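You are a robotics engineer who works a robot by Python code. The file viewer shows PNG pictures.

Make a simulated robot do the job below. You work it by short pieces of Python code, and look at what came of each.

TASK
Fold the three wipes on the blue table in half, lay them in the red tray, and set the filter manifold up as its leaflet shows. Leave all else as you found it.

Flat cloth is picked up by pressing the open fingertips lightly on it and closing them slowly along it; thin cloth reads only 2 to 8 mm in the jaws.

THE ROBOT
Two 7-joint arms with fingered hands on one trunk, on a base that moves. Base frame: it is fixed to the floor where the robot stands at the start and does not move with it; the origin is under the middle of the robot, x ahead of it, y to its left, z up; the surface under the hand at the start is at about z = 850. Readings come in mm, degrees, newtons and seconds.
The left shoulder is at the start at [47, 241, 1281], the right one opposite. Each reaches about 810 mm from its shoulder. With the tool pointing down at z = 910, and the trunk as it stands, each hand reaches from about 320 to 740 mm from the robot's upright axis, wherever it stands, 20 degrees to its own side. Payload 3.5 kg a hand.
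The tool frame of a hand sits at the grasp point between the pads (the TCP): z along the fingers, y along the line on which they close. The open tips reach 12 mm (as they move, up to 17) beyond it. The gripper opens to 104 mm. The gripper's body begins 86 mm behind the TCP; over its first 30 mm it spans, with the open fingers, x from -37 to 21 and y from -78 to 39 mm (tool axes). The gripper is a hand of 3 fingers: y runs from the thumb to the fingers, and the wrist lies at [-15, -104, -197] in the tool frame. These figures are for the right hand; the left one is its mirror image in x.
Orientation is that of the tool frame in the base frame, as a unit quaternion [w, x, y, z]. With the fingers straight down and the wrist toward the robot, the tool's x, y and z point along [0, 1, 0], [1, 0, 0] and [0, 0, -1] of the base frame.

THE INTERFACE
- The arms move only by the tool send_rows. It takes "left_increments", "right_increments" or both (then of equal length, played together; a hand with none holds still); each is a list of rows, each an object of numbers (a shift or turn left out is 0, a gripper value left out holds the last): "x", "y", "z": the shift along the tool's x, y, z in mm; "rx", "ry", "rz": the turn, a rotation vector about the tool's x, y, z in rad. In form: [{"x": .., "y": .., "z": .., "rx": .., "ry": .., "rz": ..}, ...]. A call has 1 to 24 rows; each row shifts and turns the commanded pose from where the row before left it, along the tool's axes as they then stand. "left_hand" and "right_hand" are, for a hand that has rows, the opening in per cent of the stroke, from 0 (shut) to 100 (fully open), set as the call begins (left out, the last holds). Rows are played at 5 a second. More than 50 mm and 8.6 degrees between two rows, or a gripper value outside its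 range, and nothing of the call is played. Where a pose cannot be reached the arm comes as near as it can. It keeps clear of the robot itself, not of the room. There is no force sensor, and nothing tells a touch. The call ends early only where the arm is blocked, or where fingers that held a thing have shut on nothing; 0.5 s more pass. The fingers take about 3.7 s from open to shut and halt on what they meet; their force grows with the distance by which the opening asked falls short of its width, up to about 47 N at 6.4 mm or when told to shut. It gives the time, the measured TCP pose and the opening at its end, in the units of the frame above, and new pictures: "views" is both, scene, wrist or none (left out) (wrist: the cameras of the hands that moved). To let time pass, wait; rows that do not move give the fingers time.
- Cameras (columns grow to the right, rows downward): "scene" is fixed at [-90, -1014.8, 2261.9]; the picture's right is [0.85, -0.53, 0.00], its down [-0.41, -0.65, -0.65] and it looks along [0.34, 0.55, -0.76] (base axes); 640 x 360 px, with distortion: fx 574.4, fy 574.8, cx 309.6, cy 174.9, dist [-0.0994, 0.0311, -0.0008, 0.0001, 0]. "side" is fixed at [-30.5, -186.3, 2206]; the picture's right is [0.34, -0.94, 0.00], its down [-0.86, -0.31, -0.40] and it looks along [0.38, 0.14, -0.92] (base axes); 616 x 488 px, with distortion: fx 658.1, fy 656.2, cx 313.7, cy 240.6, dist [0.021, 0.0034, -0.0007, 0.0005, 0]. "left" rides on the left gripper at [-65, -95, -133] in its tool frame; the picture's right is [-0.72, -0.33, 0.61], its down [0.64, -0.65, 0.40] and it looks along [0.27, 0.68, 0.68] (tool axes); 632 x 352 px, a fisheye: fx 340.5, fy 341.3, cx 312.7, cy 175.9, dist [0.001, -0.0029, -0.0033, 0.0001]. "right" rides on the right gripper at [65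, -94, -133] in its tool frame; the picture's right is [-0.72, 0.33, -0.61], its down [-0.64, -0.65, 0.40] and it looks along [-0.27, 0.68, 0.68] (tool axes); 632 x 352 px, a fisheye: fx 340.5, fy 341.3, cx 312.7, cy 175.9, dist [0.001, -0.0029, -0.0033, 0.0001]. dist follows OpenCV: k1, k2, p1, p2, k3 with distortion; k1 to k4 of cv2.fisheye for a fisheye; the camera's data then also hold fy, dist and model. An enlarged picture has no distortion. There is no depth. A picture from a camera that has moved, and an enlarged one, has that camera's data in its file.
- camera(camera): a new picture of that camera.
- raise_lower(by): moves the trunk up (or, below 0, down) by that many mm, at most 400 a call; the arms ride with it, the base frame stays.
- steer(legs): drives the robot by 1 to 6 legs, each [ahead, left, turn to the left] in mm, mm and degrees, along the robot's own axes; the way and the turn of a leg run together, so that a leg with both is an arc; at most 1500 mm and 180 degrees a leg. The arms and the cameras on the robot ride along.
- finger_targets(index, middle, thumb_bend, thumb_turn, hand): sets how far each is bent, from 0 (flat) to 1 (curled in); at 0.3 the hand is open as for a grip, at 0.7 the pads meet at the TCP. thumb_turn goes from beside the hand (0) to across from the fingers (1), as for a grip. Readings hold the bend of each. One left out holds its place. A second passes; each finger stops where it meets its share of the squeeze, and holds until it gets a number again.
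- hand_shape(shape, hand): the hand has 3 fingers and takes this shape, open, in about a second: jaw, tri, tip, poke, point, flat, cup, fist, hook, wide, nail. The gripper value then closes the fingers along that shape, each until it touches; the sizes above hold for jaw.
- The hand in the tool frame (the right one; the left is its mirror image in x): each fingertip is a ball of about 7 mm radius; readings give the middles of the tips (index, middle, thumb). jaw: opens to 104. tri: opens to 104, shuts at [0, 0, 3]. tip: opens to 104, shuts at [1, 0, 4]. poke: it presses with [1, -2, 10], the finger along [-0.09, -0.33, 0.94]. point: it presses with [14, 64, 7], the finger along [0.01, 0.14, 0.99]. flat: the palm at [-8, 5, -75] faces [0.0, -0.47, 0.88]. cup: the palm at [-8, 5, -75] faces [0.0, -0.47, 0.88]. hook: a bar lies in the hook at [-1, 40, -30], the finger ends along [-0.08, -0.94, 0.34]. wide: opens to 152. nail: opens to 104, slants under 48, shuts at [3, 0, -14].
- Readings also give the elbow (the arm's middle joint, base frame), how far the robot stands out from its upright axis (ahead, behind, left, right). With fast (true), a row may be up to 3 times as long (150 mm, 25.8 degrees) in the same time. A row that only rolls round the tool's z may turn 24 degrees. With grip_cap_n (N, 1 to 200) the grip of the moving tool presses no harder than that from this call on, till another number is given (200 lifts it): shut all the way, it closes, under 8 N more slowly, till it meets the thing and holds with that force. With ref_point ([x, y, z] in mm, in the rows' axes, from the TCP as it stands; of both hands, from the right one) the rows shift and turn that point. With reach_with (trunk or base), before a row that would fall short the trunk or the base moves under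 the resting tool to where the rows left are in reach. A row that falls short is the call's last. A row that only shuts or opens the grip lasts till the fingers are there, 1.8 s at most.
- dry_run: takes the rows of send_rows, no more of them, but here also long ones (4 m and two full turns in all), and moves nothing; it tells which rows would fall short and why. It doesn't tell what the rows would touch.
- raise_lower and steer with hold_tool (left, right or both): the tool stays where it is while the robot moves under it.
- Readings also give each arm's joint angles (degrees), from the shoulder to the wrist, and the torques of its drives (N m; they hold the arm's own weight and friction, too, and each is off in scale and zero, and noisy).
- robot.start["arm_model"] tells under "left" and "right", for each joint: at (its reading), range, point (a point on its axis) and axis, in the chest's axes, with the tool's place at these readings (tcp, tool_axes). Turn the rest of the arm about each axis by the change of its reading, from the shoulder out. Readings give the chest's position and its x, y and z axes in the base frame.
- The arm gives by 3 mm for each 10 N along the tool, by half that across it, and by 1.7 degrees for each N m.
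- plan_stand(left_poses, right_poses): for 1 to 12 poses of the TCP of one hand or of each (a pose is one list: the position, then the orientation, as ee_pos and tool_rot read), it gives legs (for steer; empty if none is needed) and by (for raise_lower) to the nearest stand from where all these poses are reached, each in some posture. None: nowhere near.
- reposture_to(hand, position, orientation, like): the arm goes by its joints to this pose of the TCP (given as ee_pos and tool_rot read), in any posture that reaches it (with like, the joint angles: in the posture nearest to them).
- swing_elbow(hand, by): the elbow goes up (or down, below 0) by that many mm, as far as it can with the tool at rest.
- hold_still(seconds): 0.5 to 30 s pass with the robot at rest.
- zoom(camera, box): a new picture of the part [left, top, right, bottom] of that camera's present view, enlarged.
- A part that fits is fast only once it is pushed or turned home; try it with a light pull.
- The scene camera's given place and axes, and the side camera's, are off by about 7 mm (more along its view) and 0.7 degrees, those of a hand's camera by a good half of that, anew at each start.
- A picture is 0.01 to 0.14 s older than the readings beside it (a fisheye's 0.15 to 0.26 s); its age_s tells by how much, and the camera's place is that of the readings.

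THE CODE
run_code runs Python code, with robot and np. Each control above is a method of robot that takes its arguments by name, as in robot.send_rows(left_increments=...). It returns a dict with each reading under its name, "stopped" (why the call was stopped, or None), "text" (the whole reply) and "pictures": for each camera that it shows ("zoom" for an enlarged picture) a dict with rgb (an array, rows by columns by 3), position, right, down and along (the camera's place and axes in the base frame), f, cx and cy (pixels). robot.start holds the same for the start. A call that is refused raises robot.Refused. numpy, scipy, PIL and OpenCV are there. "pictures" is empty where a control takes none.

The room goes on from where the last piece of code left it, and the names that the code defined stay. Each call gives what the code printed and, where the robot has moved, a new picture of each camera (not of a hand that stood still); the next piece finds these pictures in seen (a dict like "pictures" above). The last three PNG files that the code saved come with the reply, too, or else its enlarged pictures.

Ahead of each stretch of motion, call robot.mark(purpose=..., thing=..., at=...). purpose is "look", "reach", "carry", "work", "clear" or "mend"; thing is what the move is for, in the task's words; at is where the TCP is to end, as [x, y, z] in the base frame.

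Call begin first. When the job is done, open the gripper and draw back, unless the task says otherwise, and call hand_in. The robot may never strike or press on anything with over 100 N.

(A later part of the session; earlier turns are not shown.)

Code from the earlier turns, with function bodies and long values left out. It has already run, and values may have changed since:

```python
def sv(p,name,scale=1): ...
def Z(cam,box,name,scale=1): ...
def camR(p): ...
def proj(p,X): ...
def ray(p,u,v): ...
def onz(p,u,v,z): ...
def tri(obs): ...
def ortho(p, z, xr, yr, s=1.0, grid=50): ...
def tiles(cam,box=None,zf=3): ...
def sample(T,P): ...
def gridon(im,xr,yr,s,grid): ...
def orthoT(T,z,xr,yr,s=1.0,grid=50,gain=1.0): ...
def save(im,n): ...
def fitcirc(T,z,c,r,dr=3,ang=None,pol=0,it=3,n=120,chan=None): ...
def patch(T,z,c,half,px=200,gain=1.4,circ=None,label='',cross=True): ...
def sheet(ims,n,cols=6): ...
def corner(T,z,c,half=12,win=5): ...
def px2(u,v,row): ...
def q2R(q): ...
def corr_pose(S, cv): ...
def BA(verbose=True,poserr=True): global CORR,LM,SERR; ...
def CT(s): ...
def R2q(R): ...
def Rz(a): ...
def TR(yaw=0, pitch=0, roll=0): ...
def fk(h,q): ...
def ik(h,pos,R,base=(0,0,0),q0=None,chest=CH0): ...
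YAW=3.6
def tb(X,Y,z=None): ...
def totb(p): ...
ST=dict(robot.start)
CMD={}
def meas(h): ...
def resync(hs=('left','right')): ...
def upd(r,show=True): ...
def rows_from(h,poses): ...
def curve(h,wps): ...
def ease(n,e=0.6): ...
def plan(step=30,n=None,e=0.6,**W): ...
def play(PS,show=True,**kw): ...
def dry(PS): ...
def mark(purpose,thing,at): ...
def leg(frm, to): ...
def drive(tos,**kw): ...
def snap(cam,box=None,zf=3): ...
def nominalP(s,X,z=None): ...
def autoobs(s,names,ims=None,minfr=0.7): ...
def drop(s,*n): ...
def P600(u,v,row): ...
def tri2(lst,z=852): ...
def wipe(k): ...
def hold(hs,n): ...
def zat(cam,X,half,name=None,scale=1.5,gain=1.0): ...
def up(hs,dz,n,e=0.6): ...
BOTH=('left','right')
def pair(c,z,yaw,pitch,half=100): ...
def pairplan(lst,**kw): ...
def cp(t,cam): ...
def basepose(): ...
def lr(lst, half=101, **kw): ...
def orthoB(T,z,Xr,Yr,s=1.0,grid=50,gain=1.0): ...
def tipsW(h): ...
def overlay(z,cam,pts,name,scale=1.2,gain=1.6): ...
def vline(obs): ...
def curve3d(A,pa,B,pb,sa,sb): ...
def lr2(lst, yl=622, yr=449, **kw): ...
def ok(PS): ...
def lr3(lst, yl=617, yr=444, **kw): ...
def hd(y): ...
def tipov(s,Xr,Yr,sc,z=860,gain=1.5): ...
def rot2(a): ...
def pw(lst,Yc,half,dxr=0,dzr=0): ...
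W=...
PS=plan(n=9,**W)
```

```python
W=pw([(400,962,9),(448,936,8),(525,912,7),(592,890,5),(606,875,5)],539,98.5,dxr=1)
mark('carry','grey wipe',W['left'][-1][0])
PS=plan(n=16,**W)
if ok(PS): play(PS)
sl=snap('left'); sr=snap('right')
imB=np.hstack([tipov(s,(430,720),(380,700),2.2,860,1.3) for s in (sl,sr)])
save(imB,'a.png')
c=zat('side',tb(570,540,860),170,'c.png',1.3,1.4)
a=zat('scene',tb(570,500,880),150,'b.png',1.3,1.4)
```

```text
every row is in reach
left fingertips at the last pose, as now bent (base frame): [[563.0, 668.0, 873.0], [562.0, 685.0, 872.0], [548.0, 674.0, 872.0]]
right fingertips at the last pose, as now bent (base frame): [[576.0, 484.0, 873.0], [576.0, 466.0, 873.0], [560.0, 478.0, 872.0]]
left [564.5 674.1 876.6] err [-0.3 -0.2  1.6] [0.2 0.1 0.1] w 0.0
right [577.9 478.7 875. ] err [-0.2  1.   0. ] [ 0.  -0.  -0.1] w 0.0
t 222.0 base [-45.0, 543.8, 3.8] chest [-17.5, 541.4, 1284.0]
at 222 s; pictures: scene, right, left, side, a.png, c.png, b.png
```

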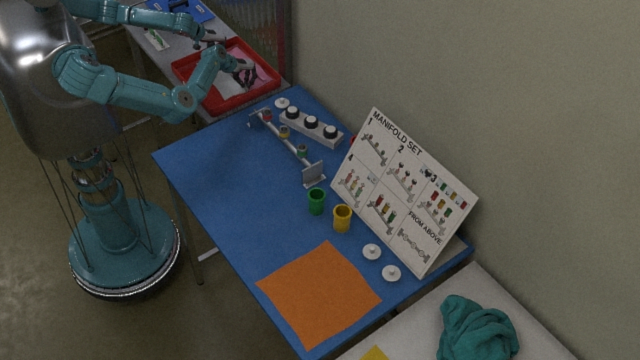

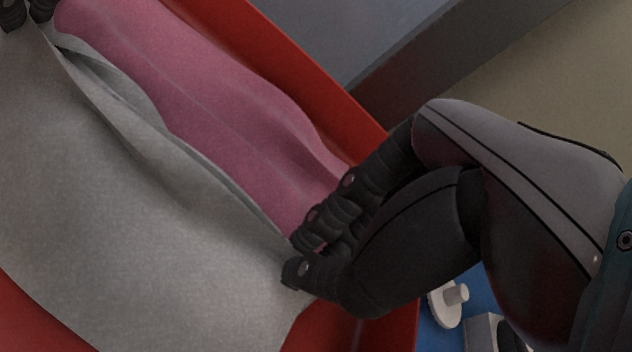

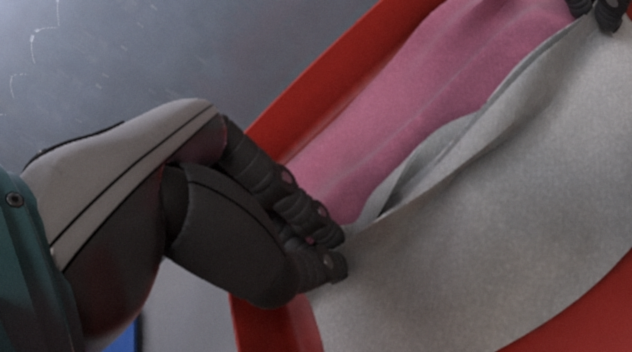

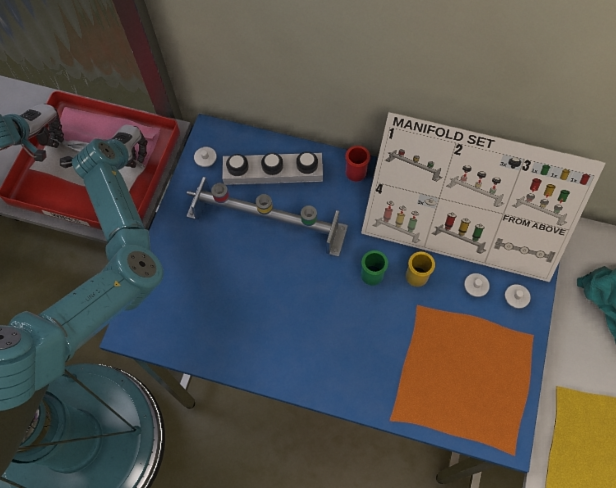

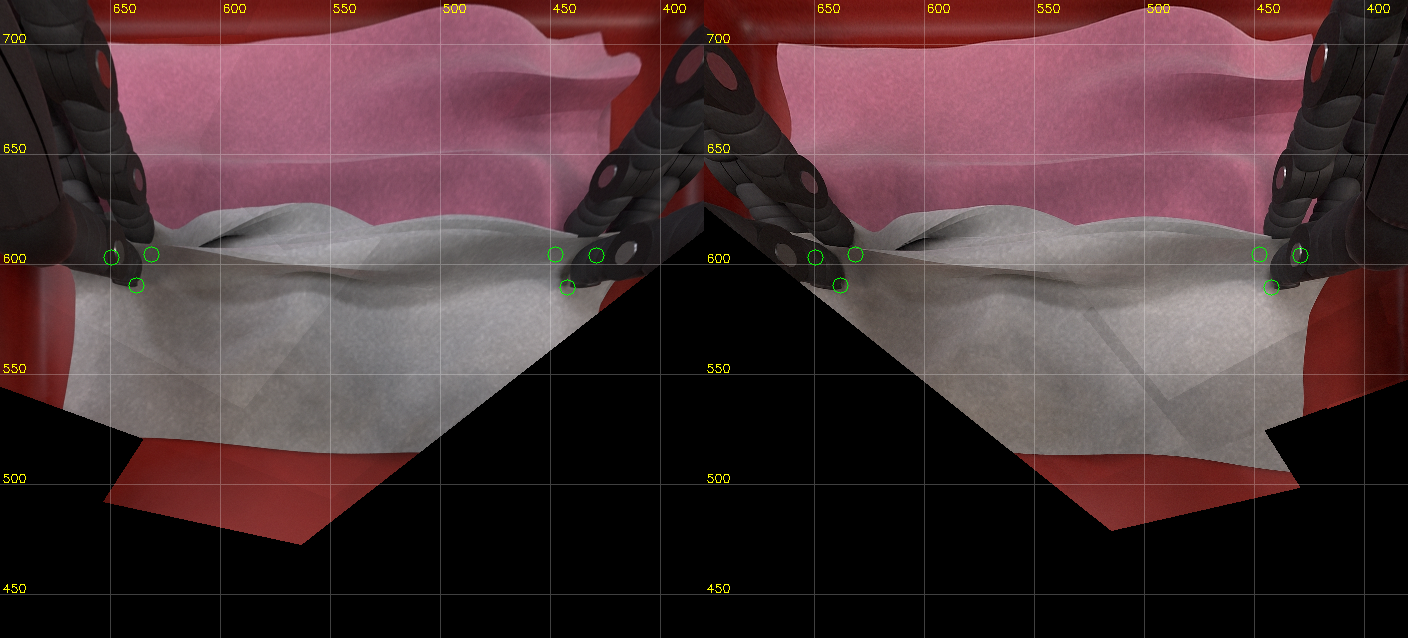

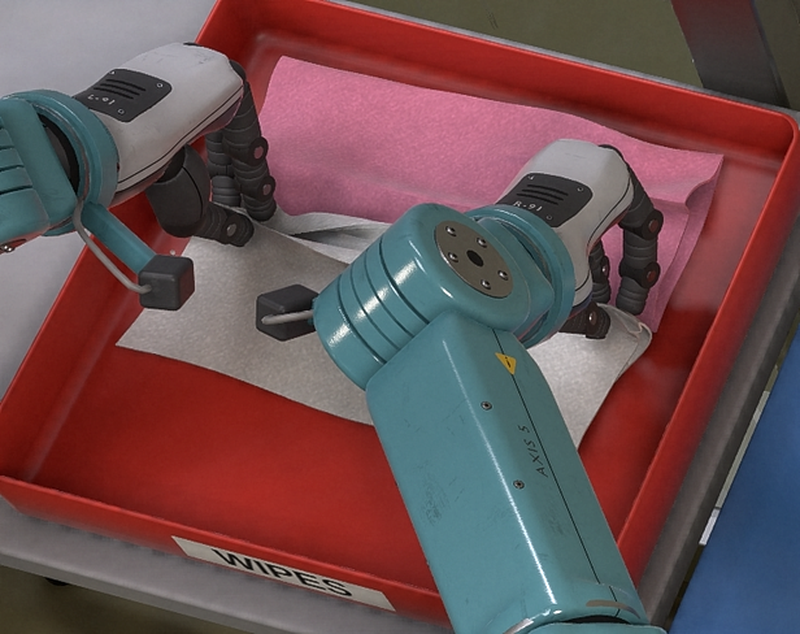

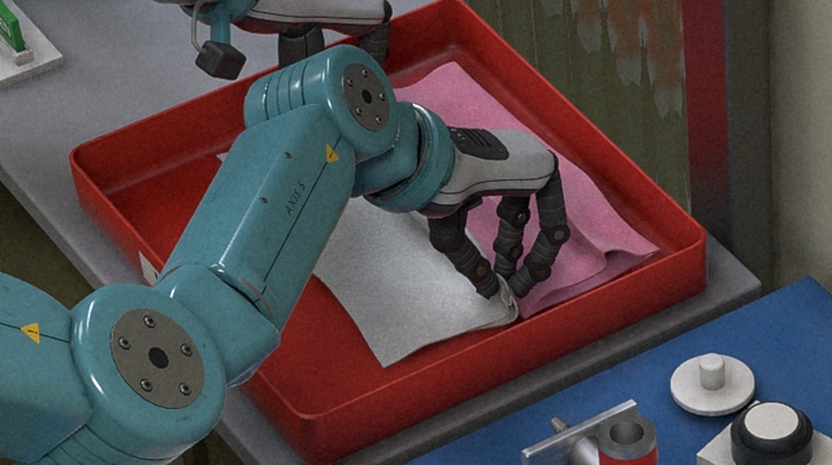

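```python
mark('clear','grey wipe',tb(590,637,915))
PS=plan(n=6,e=0.3,**pw([(611,880,5),(617,885,5)],539,98.5,dxr=1))
if ok(PS): play(PS,left_hand=35,right_hand=35,show=False)
PS=plan(n=6,**pw([(612,910,4),(545,935,2)],539,100))
if ok(PS): play(PS,left_hand=56,right_hand=56)
sl=snap('left'); sr=snap('right')
imB=np.hstack([orthoB(CT(s),860,(430,720),(380,700),s=2.2,grid=50,gain=1.3) for s in (sl,sr)])
save(imB,'a.png')
c=zat('side',tb(570,540,860),170,'c.png',1.3,1.4)
a=zat('scene',tb(570,500,880),130,'b.png',1.3,1.4)
```

```text
every row is in reach
left fingertips at the last pose, as now bent (base frame): [[575.0, 668.0, 883.0], [572.0, 686.0, 882.0], [559.0, 673.0, 882.0]]
right fingertips at the last pose, as now bent (base frame): [[586.0, 484.0, 883.0], [587.0, 466.0, 883.0], [571.0, 478.0, 882.0]]
every row is in reach
left fingertips at the last pose, as now bent (base frame): [[530.0, 667.0, 932.0], [528.0, 684.0, 932.0], [476.0, 670.0, 932.0]]
right fingertips at the last pose, as now bent (base frame): [[541.0, 480.0, 933.0], [543.0, 463.0, 932.0], [489.0, 471.0, 931.0]]
left [502.8 671.6 935.4] err [-1.  -0.4  0.4] [ 0.1 -0.1  0. ] w 55.4
right [516.2 472.4 935.2] err [-0.2  0.   0.2] [-0.1 -0.1  0. ] w 56.4
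t 226.0 base [-44.9, 543.8, 3.8] chest [-16.9, 541.5, 1283.3]
at 226 s; pictures: scene, right, left, side, a.png, c.png, b.png
```

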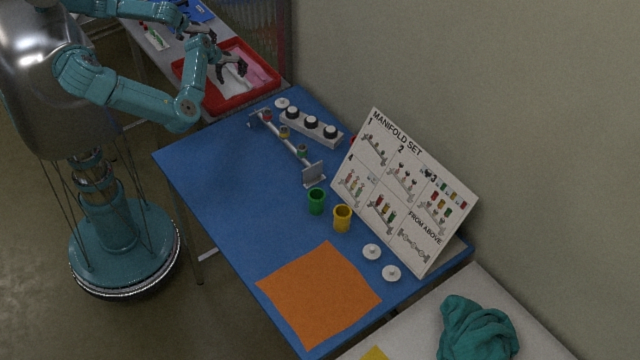

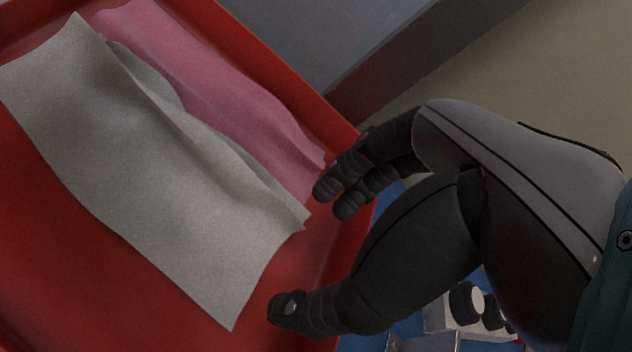

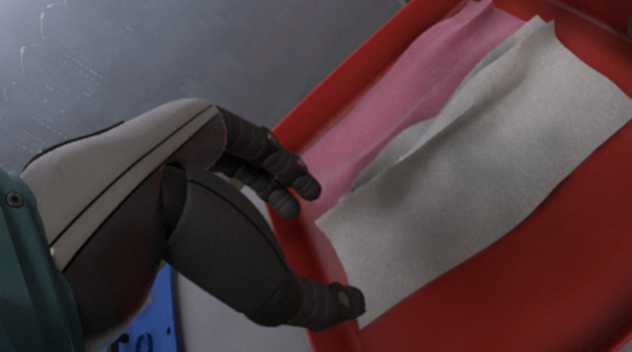

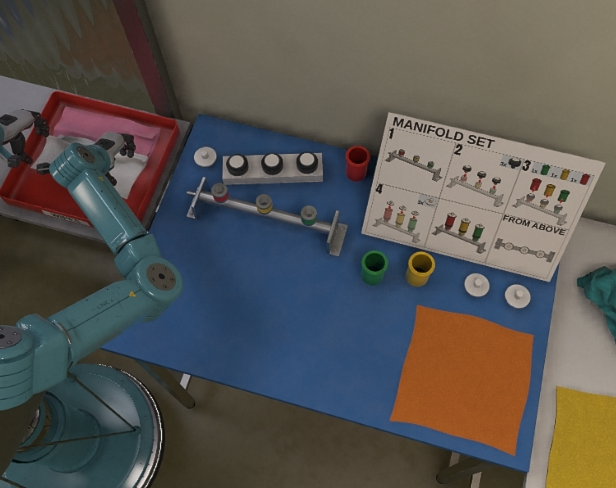

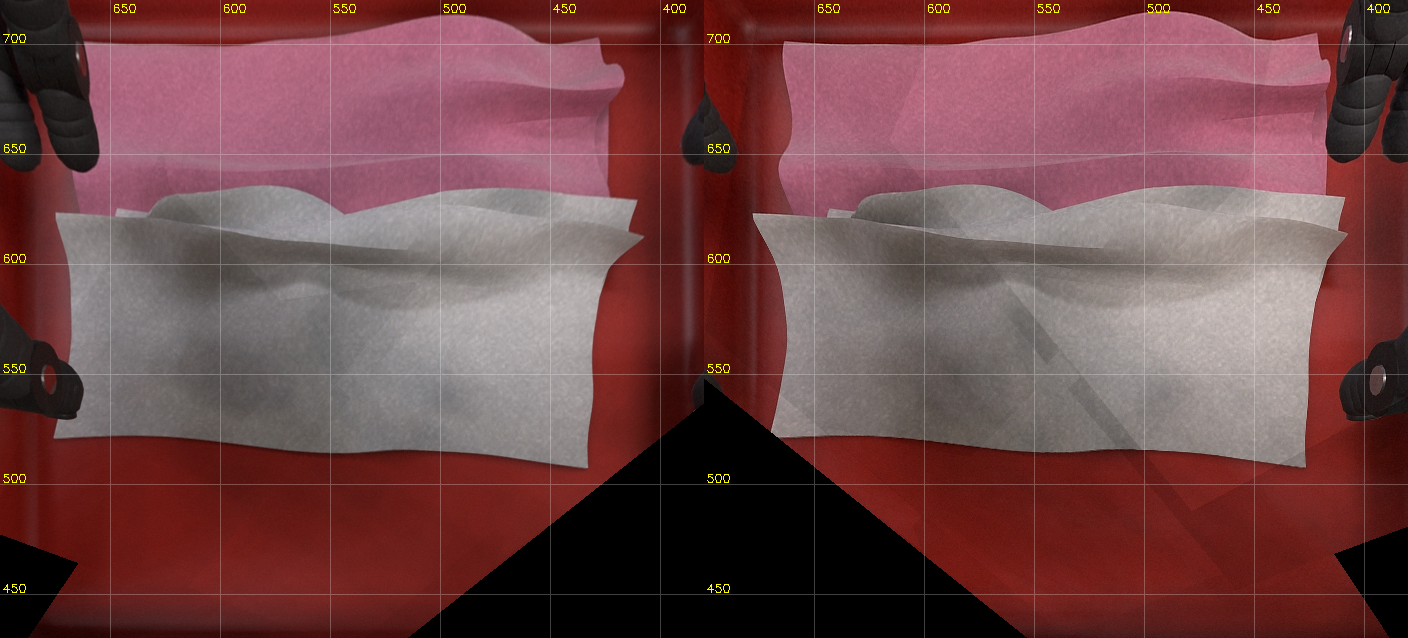

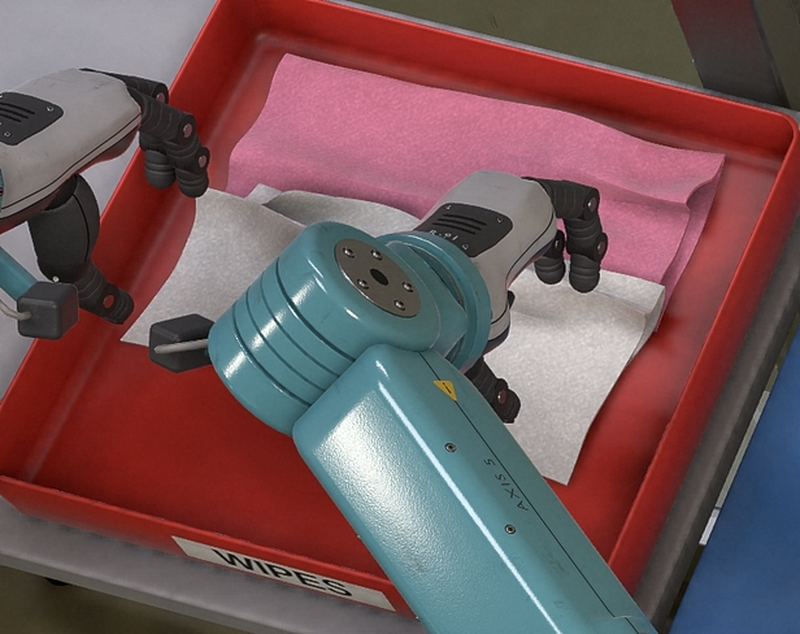

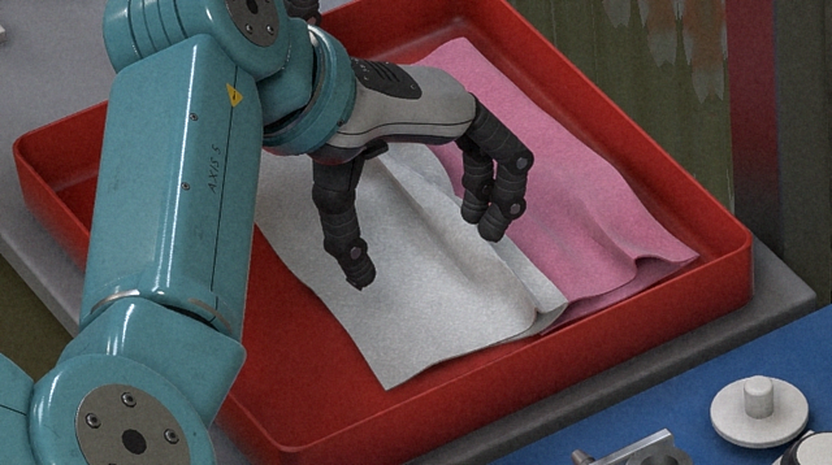

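```python
a=zat('scene',tb(560,430,860),70,'a.png',1.4,1.4)
b=zat('left',tb(570,640,860),75,'b.png',1.2,1.5)
c=zat('right',tb(570,440,860),75,'c.png',1.2,1.5)
```

```text
at 226 s; pictures: a.png, b.png, c.png
```

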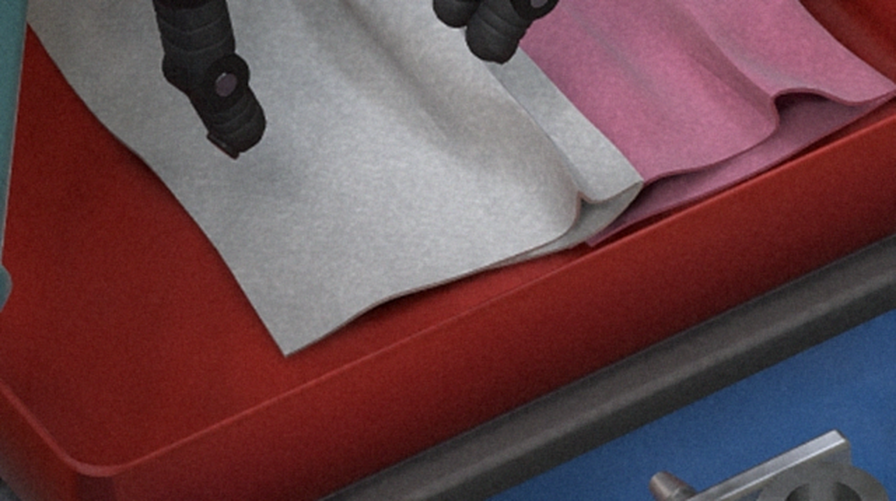

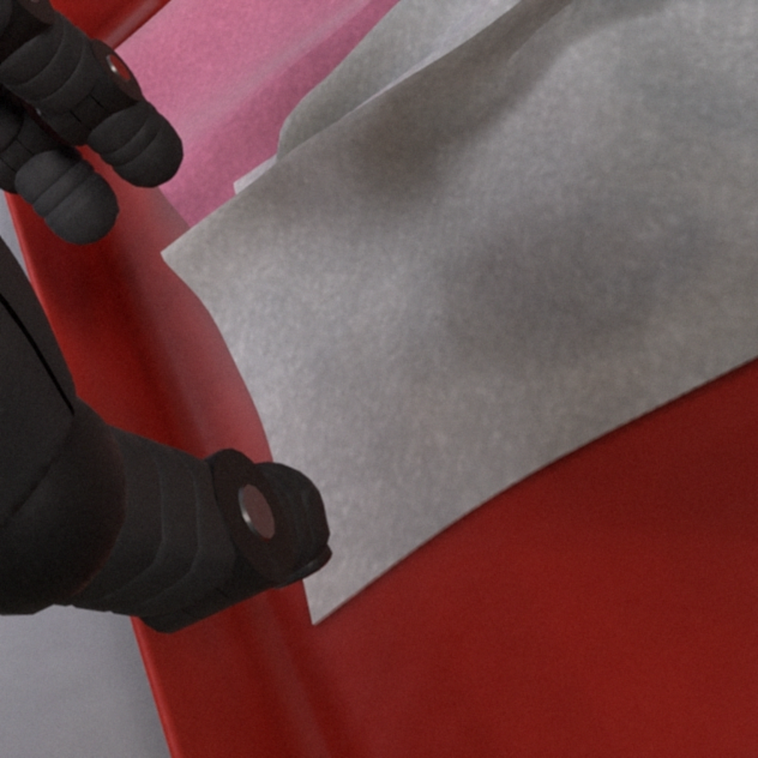

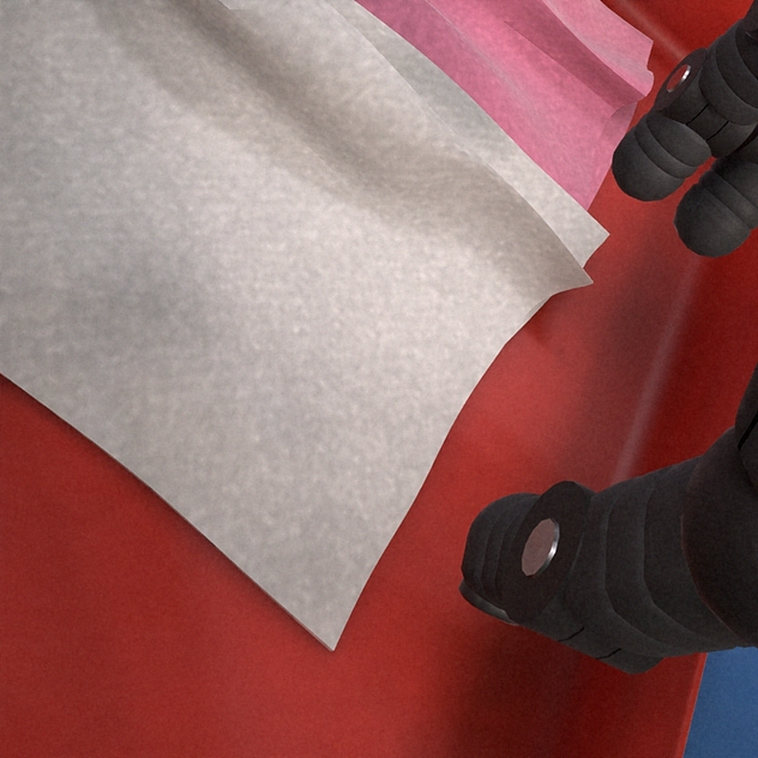

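```python
ss=snap('side',[330,250,616,488],3)
im1=orthoB(CT(ss),850,(50,550),(-750,-150),s=1.1,grid=50,gain=1.2)
im0=orthoB(CT(ss),0,(-100,400),(-750,-150),s=1.1,grid=50,gain=1.8)
save(np.hstack([im1,im0]),'a.png')
sc=snap('scene',[150,200,560,360],3)
im1=orthoB(CT(sc),850,(50,550),(-750,-150),s=1.1,grid=50,gain=1.2)
im0=orthoB(CT(sc),0,(-100,400),(-750,-150),s=1.1,grid=50,gain=1.8)
save(np.hstack([im1,im0]),'b.png')
```

```text
at 226 s; pictures: a.png, b.png
```

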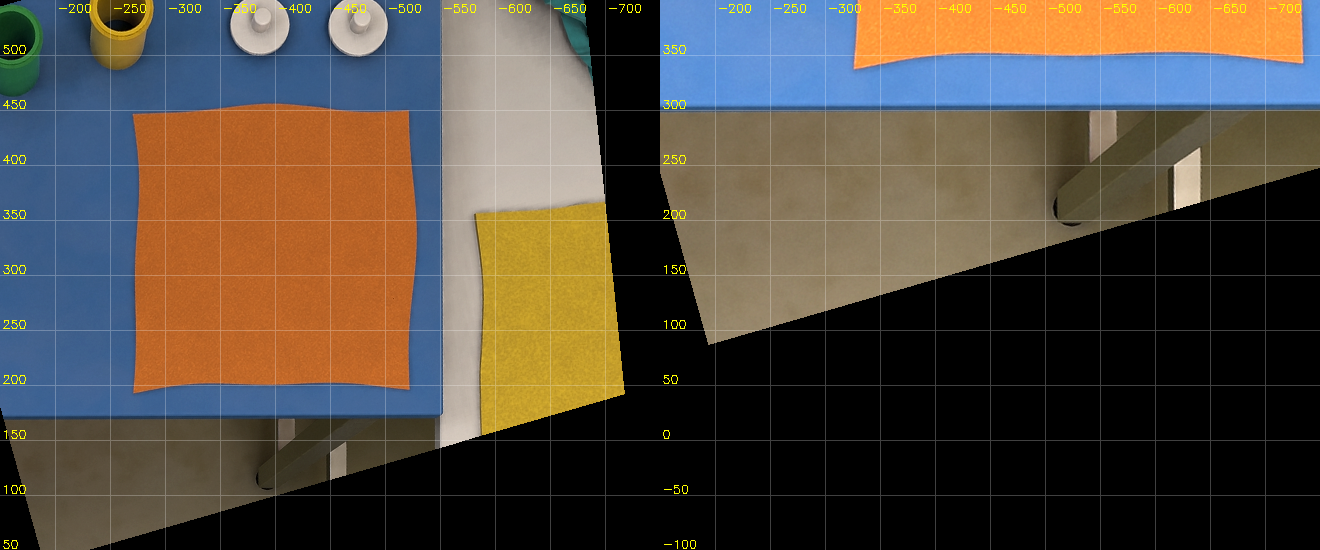

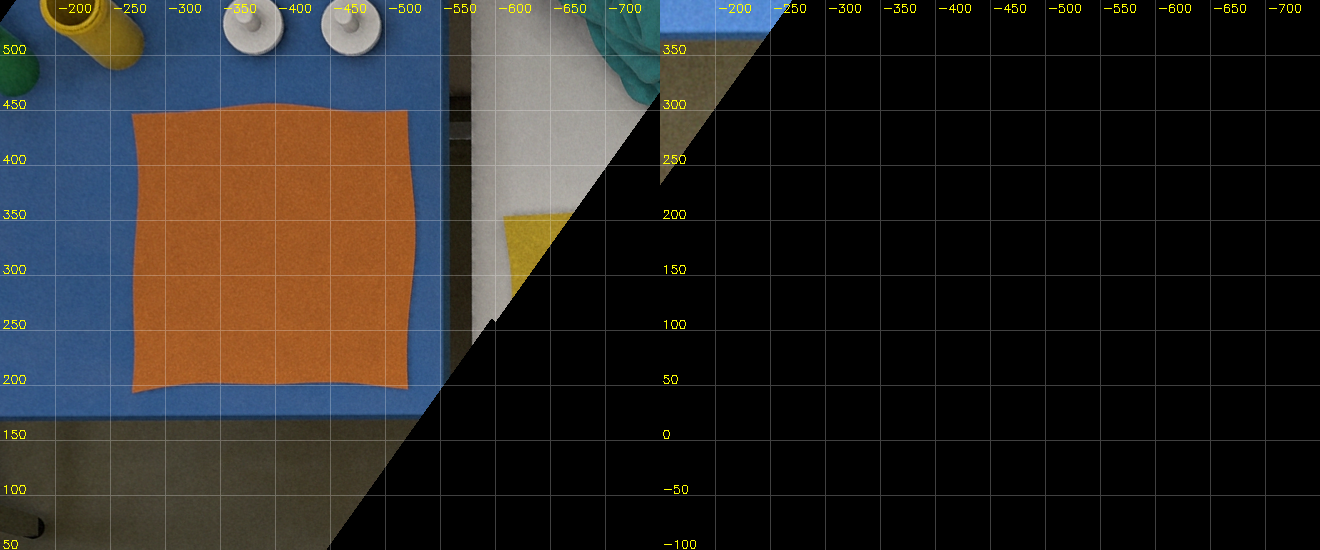

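```python
mark('reach','orange wipe',tb(323,-301,861))
PS=plan(n=6,left=[(tb(425,610,960),TR(YAW,1))],right=[(tb(425,412,960),TR(YAW,1))])
if ok(PS): play(PS,left_hand=46,right_hand=46,show=False)
drive([(*tb(-95,380),YAW),(*tb(-115,190),YAW),(*tb(-115,-320),YAW)])
for h in BOTH: print(h,np.round(totb(meas(h)[0]),1),meas(h)[0][2])
sl=snap('left'); sr=snap('right')
imB=np.hstack([tipov(s,(160,480),(-560,-240),2.2,851,1.2) for s in (sl,sr)])
save(imB,'a.png')
```

```text
every row is in reach
left fingertips at the last pose, as now bent (base frame): [[422.0, 631.0, 957.0], [421.0, 648.0, 957.0], [349.0, 633.0, 957.0]]
right fingertips at the last pose, as now bent (base frame): [[434.0, 446.0, 958.0], [436.0, 429.0, 957.0], [361.0, 435.0, 956.0]]
left [ 332.9 -247.7  960.3] err [0. 0. 0.] [0. 0. 0.] w 46.9
right [ 340.9 -444.7  959.9] err [0. 0. 0.] [0. 0. 0.] w 47.9
t 233.1 base [-98.2, -331.2, 2.3] chest [-71.8, -331.1, 1283.5]
left [ 316.7 -268.1] 960.3
right [ 312.3 -465.2] 959.9
at 233 s; pictures: scene, right, left, side, a.png
```

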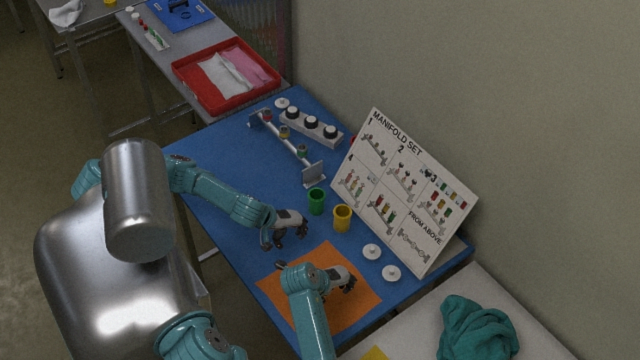

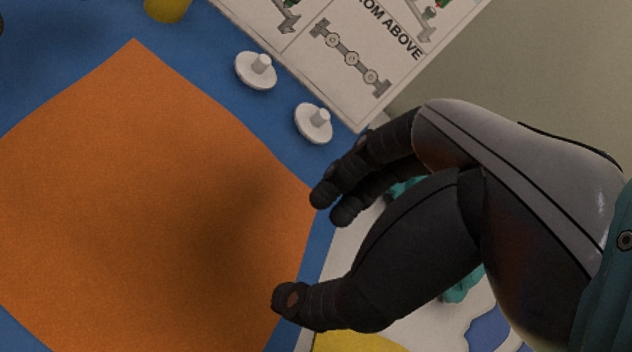

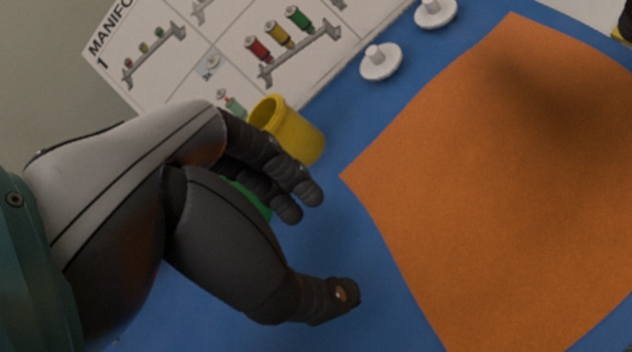

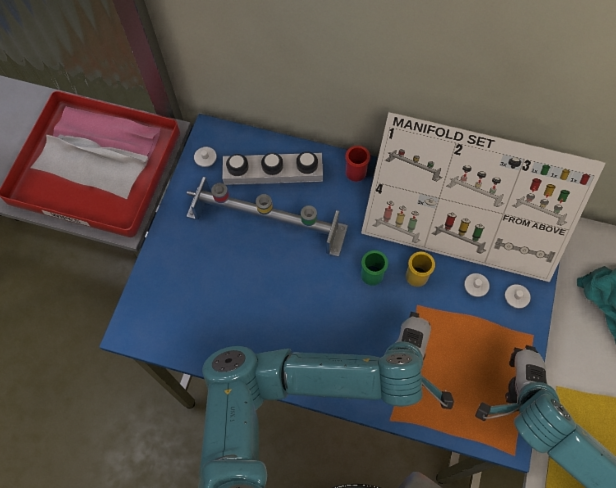

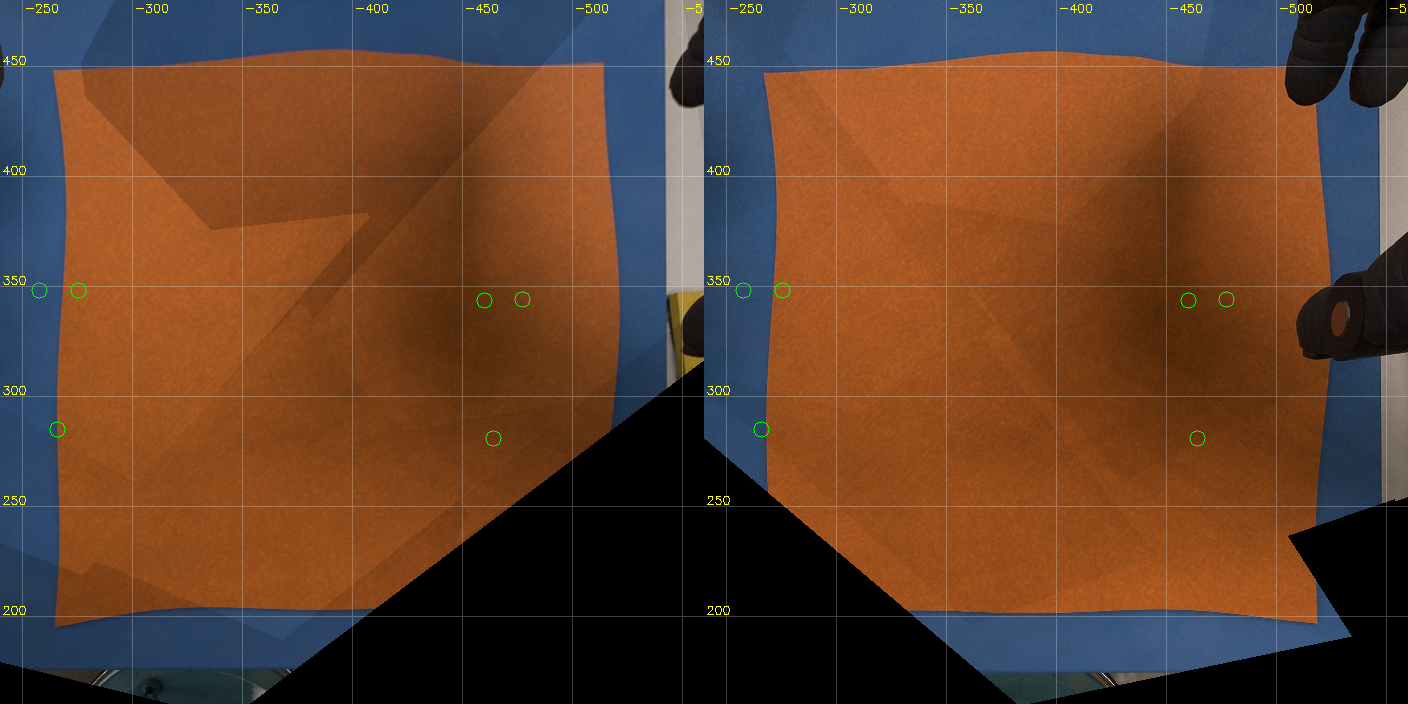

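```python
Rg=TR(YAW,0.7)
pl=tb(325.5,-297,860.9); pr=tb(325,-493,860.7)
PS=plan(n=7,left=[(pl+[0,0,25],Rg),(pl,Rg)],right=[(pr+[0,0,25],Rg),(pr,Rg)])
if ok(PS): play(PS)
for h in BOTH:
    print(h,[np.round(totb(t),1) for t in tipsW(h)], [round(float(t[2]),1) for t in tipsW(h)])
ez=[meas(h)[0][2]-CMD[h][0][2] for h in BOTH]; print(ez)
if all(1.0<e<2.8 for e in ez):
    mark('work','orange wipe',pl)
    play(hold(BOTH,10),left_hand=0,right_hand=0,grip_cap_n=25)
    print(ST['left_fingertips'], ST['right_fingertips'])
    for h in BOTH:
        print(h,[np.round(totb(t),1) for t in tipsW(h)], [round(float(t[2]),1) for t in tipsW(h)])
sl=snap('left'); sr=snap('right')
imB=np.hstack([tipov(s,(160,480),(-560,-240),2.2,851,1.2) for s in (sl,sr)])
save(imB,'a.png')
ss=snap('side',[370,280,560,470],3)
save(tipov(ss,(160,480),(-560,-240),2.2,851,1.2),'b.png')
```

```text
every row is in reach
left fingertips at the last pose, as now bent (base frame): [[375.0, -280.0, 857.0], [374.0, -263.0, 857.0], [312.0, -277.0, 858.0]]
right fingertips at the last pose, as now bent (base frame): [[386.0, -464.0, 857.0], [387.0, -481.0, 857.0], [323.0, -474.0, 857.0]]
left [ 344.2 -277.   862.7] err [ 0.7 -1.   1.8] [ 0.1 -0.2 -0. ] w 47.2
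right [ 355.2 -472.6  862. ] err [-0.1 -1.   1.3] [-0.  -0.1  0.1] w 47.9
t 234.9 base [-98.2, -331.6, 2.3] chest [-72.3, -332.3, 1284.1]
left [array([ 357.4, -304.8]), array([ 357. , -287.1]), array([ 294.2, -296.9])] [858.9, 858.9, 859.9]
right [array([ 355.9, -488.1]), array([ 356.8, -505.2]), array([ 293.3, -494.4])] [858.6, 858.5, 858.9]
[np.float64(1.8000000000000682), np.float64(1.2999999999998408)]
left [ 343.5 -277.4  862.3] err [-0.  -1.4  1.4] [ 0.1 -0.2 -0. ] w 0.0
right [ 354.8 -473.   862.7] err [-0.5 -1.4  2. ] [-0.  -0.1  0.1] w 0.0
t 239.3 base [-98.2, -331.6, 2.3] chest [-72.6, -332.5, 1283.9]
[[-5.9, -5.0, 1.1], [11.0, -0.9, 2.4], [1.0, -9.6, 0.7]] [[5.7, -3.4, 2.6], [-11.3, -2.5, 3.1], [0.1, -14.7, 1.7]]
left [array([ 320.4, -304.3]), array([ 324.5, -287.4]), array([ 315.8, -297.4])] [861.1, 859.9, 861.5]
right [array([ 321. , -488.7]), array([ 322. , -505.7]), array([ 309.7, -494.3])] [860.0, 859.6, 860.8]
at 239 s; pictures: scene, right, left, side, a.png, b.png
```

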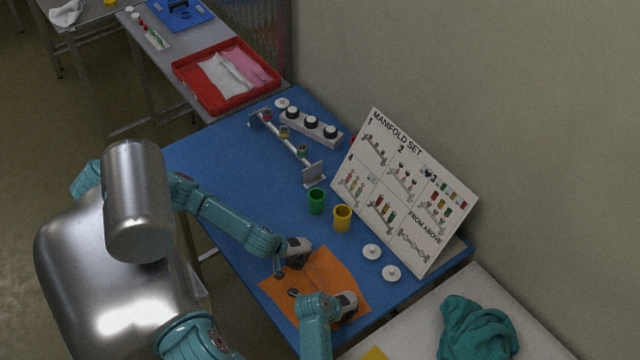

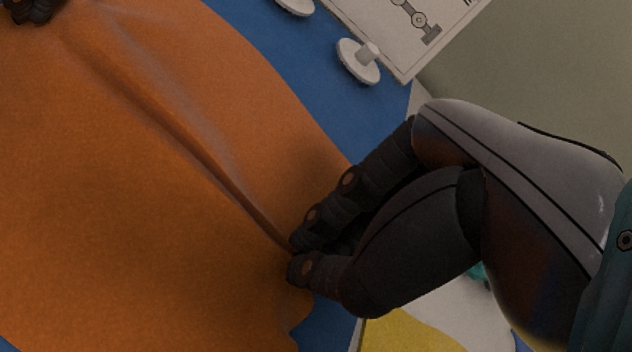

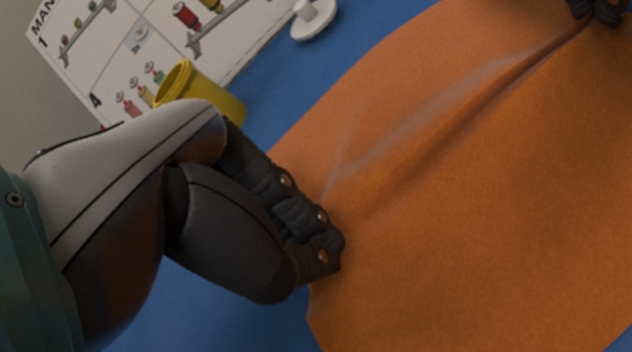

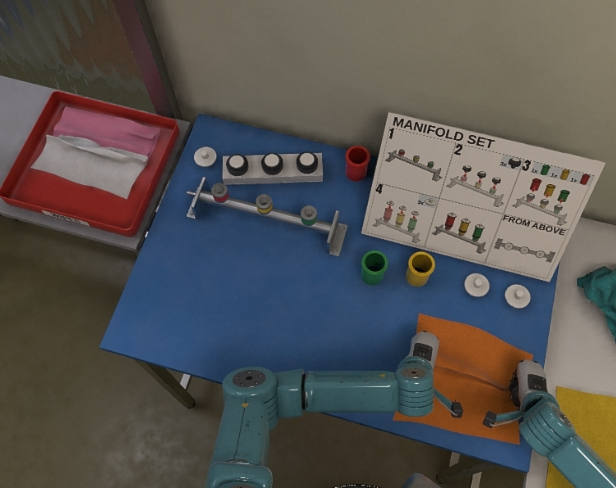

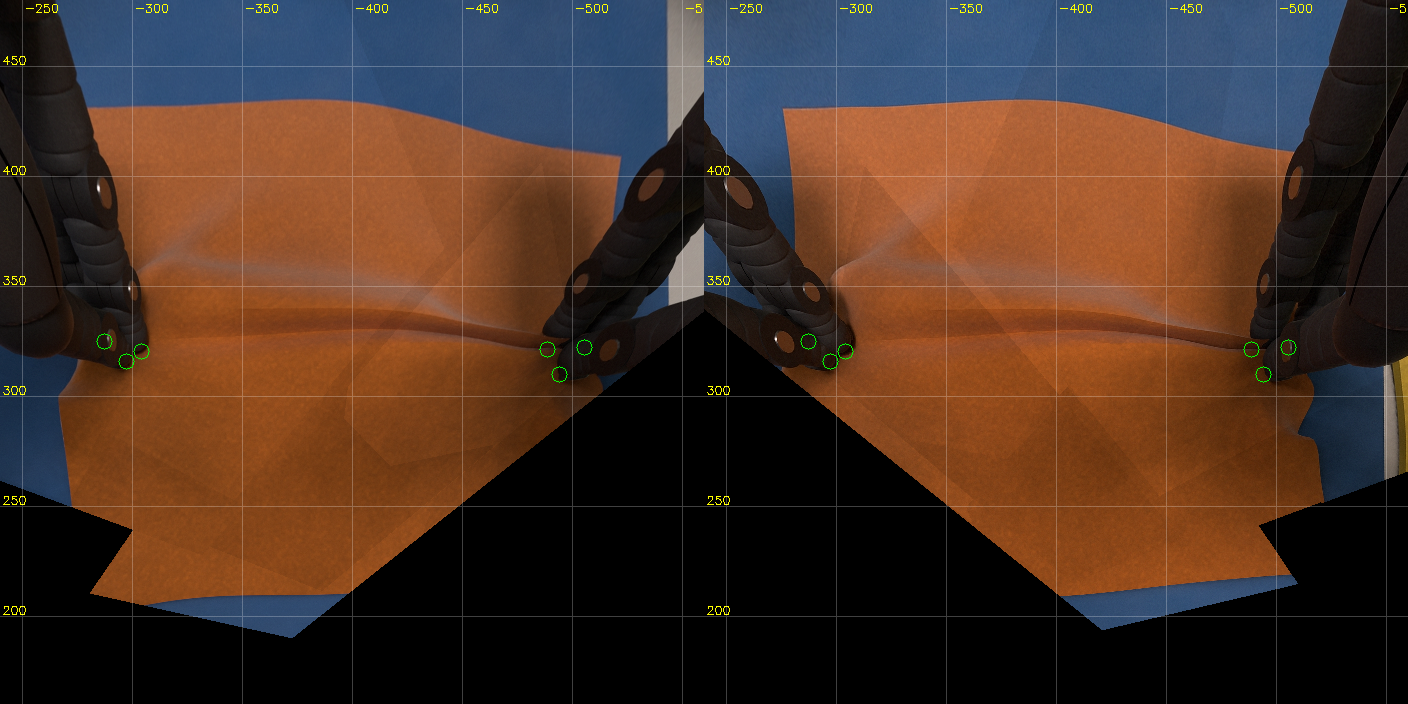

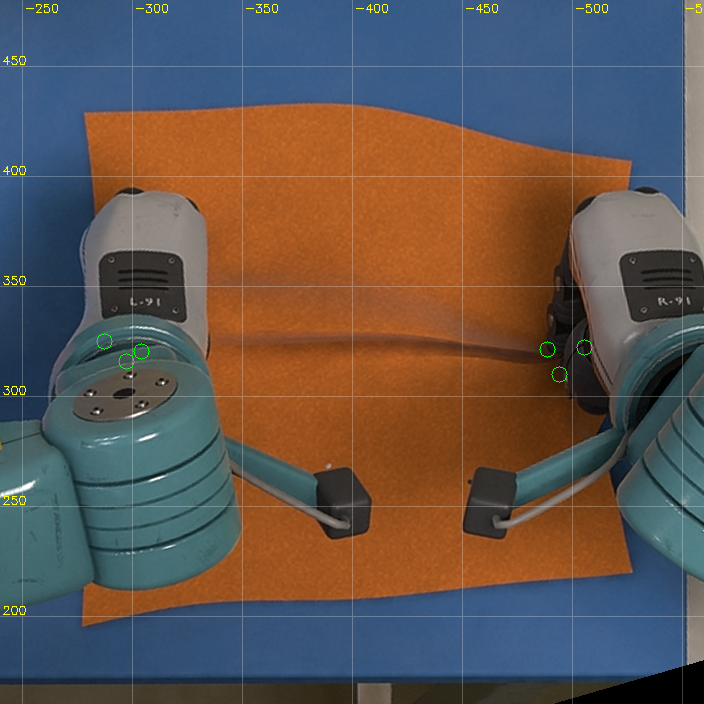

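```python
mark('mend','orange wipe',tb(320,-297,875))
PS=plan(n=1,left=[(CMD['left'][0]+[0,0,14],CMD['left'][1])])
play(PS,show=False)
PS=plan(n=9,left=[(tb(318,-298,880),TR(YAW,1.6))])
if ok(PS): play(PS,left_hand=54)
h='left';print(h,[np.round(totb(t),1) for t in tipsW(h)], [round(float(t[2]),1) for t in tipsW(h)], ST['left_fingertips'])
sl=snap('left'); sr=snap('right')
imB=np.hstack([tipov(s,(160,480),(-560,-240),2.2,851,1.3) for s in (sl,sr)])
save(imB,'a.png')
c=zat('left',tb(330,-320,855),90,'c.png',1.2,1.6)
c=zat('right',tb(320,-480,860),60,'b.png',1.2,1.6)
```

```text
every row is in reach
left fingertips at the last pose, as now bent (base frame): [[332.0, -284.0, 879.0], [335.0, -267.0, 877.0], [326.0, -276.0, 879.0]]
left [ 336.1 -277.7  880.2] err [ 0.  -0.3  0.2] [0.2 0.1 0.1] w 56.1
right [ 355.  -473.2  862.6] err [-0.3 -1.6  1.9] [-0.  -0.1  0.1] w 0.0
t 242.6 base [-98.2, -331.6, 2.3] chest [-72.4, -332.5, 1283.9]
left [array([ 354. , -303.7]), array([ 352.8, -287.3]), array([ 281.2, -298.7])] [877.4, 877.2, 876.4] [[-5.5, 35.9, 3.8], [10.9, 34.7, 4.0], [-0.4, -36.9, 2.8]]
at 243 s; pictures: scene, left, side, a.png, c.png, b.png
```

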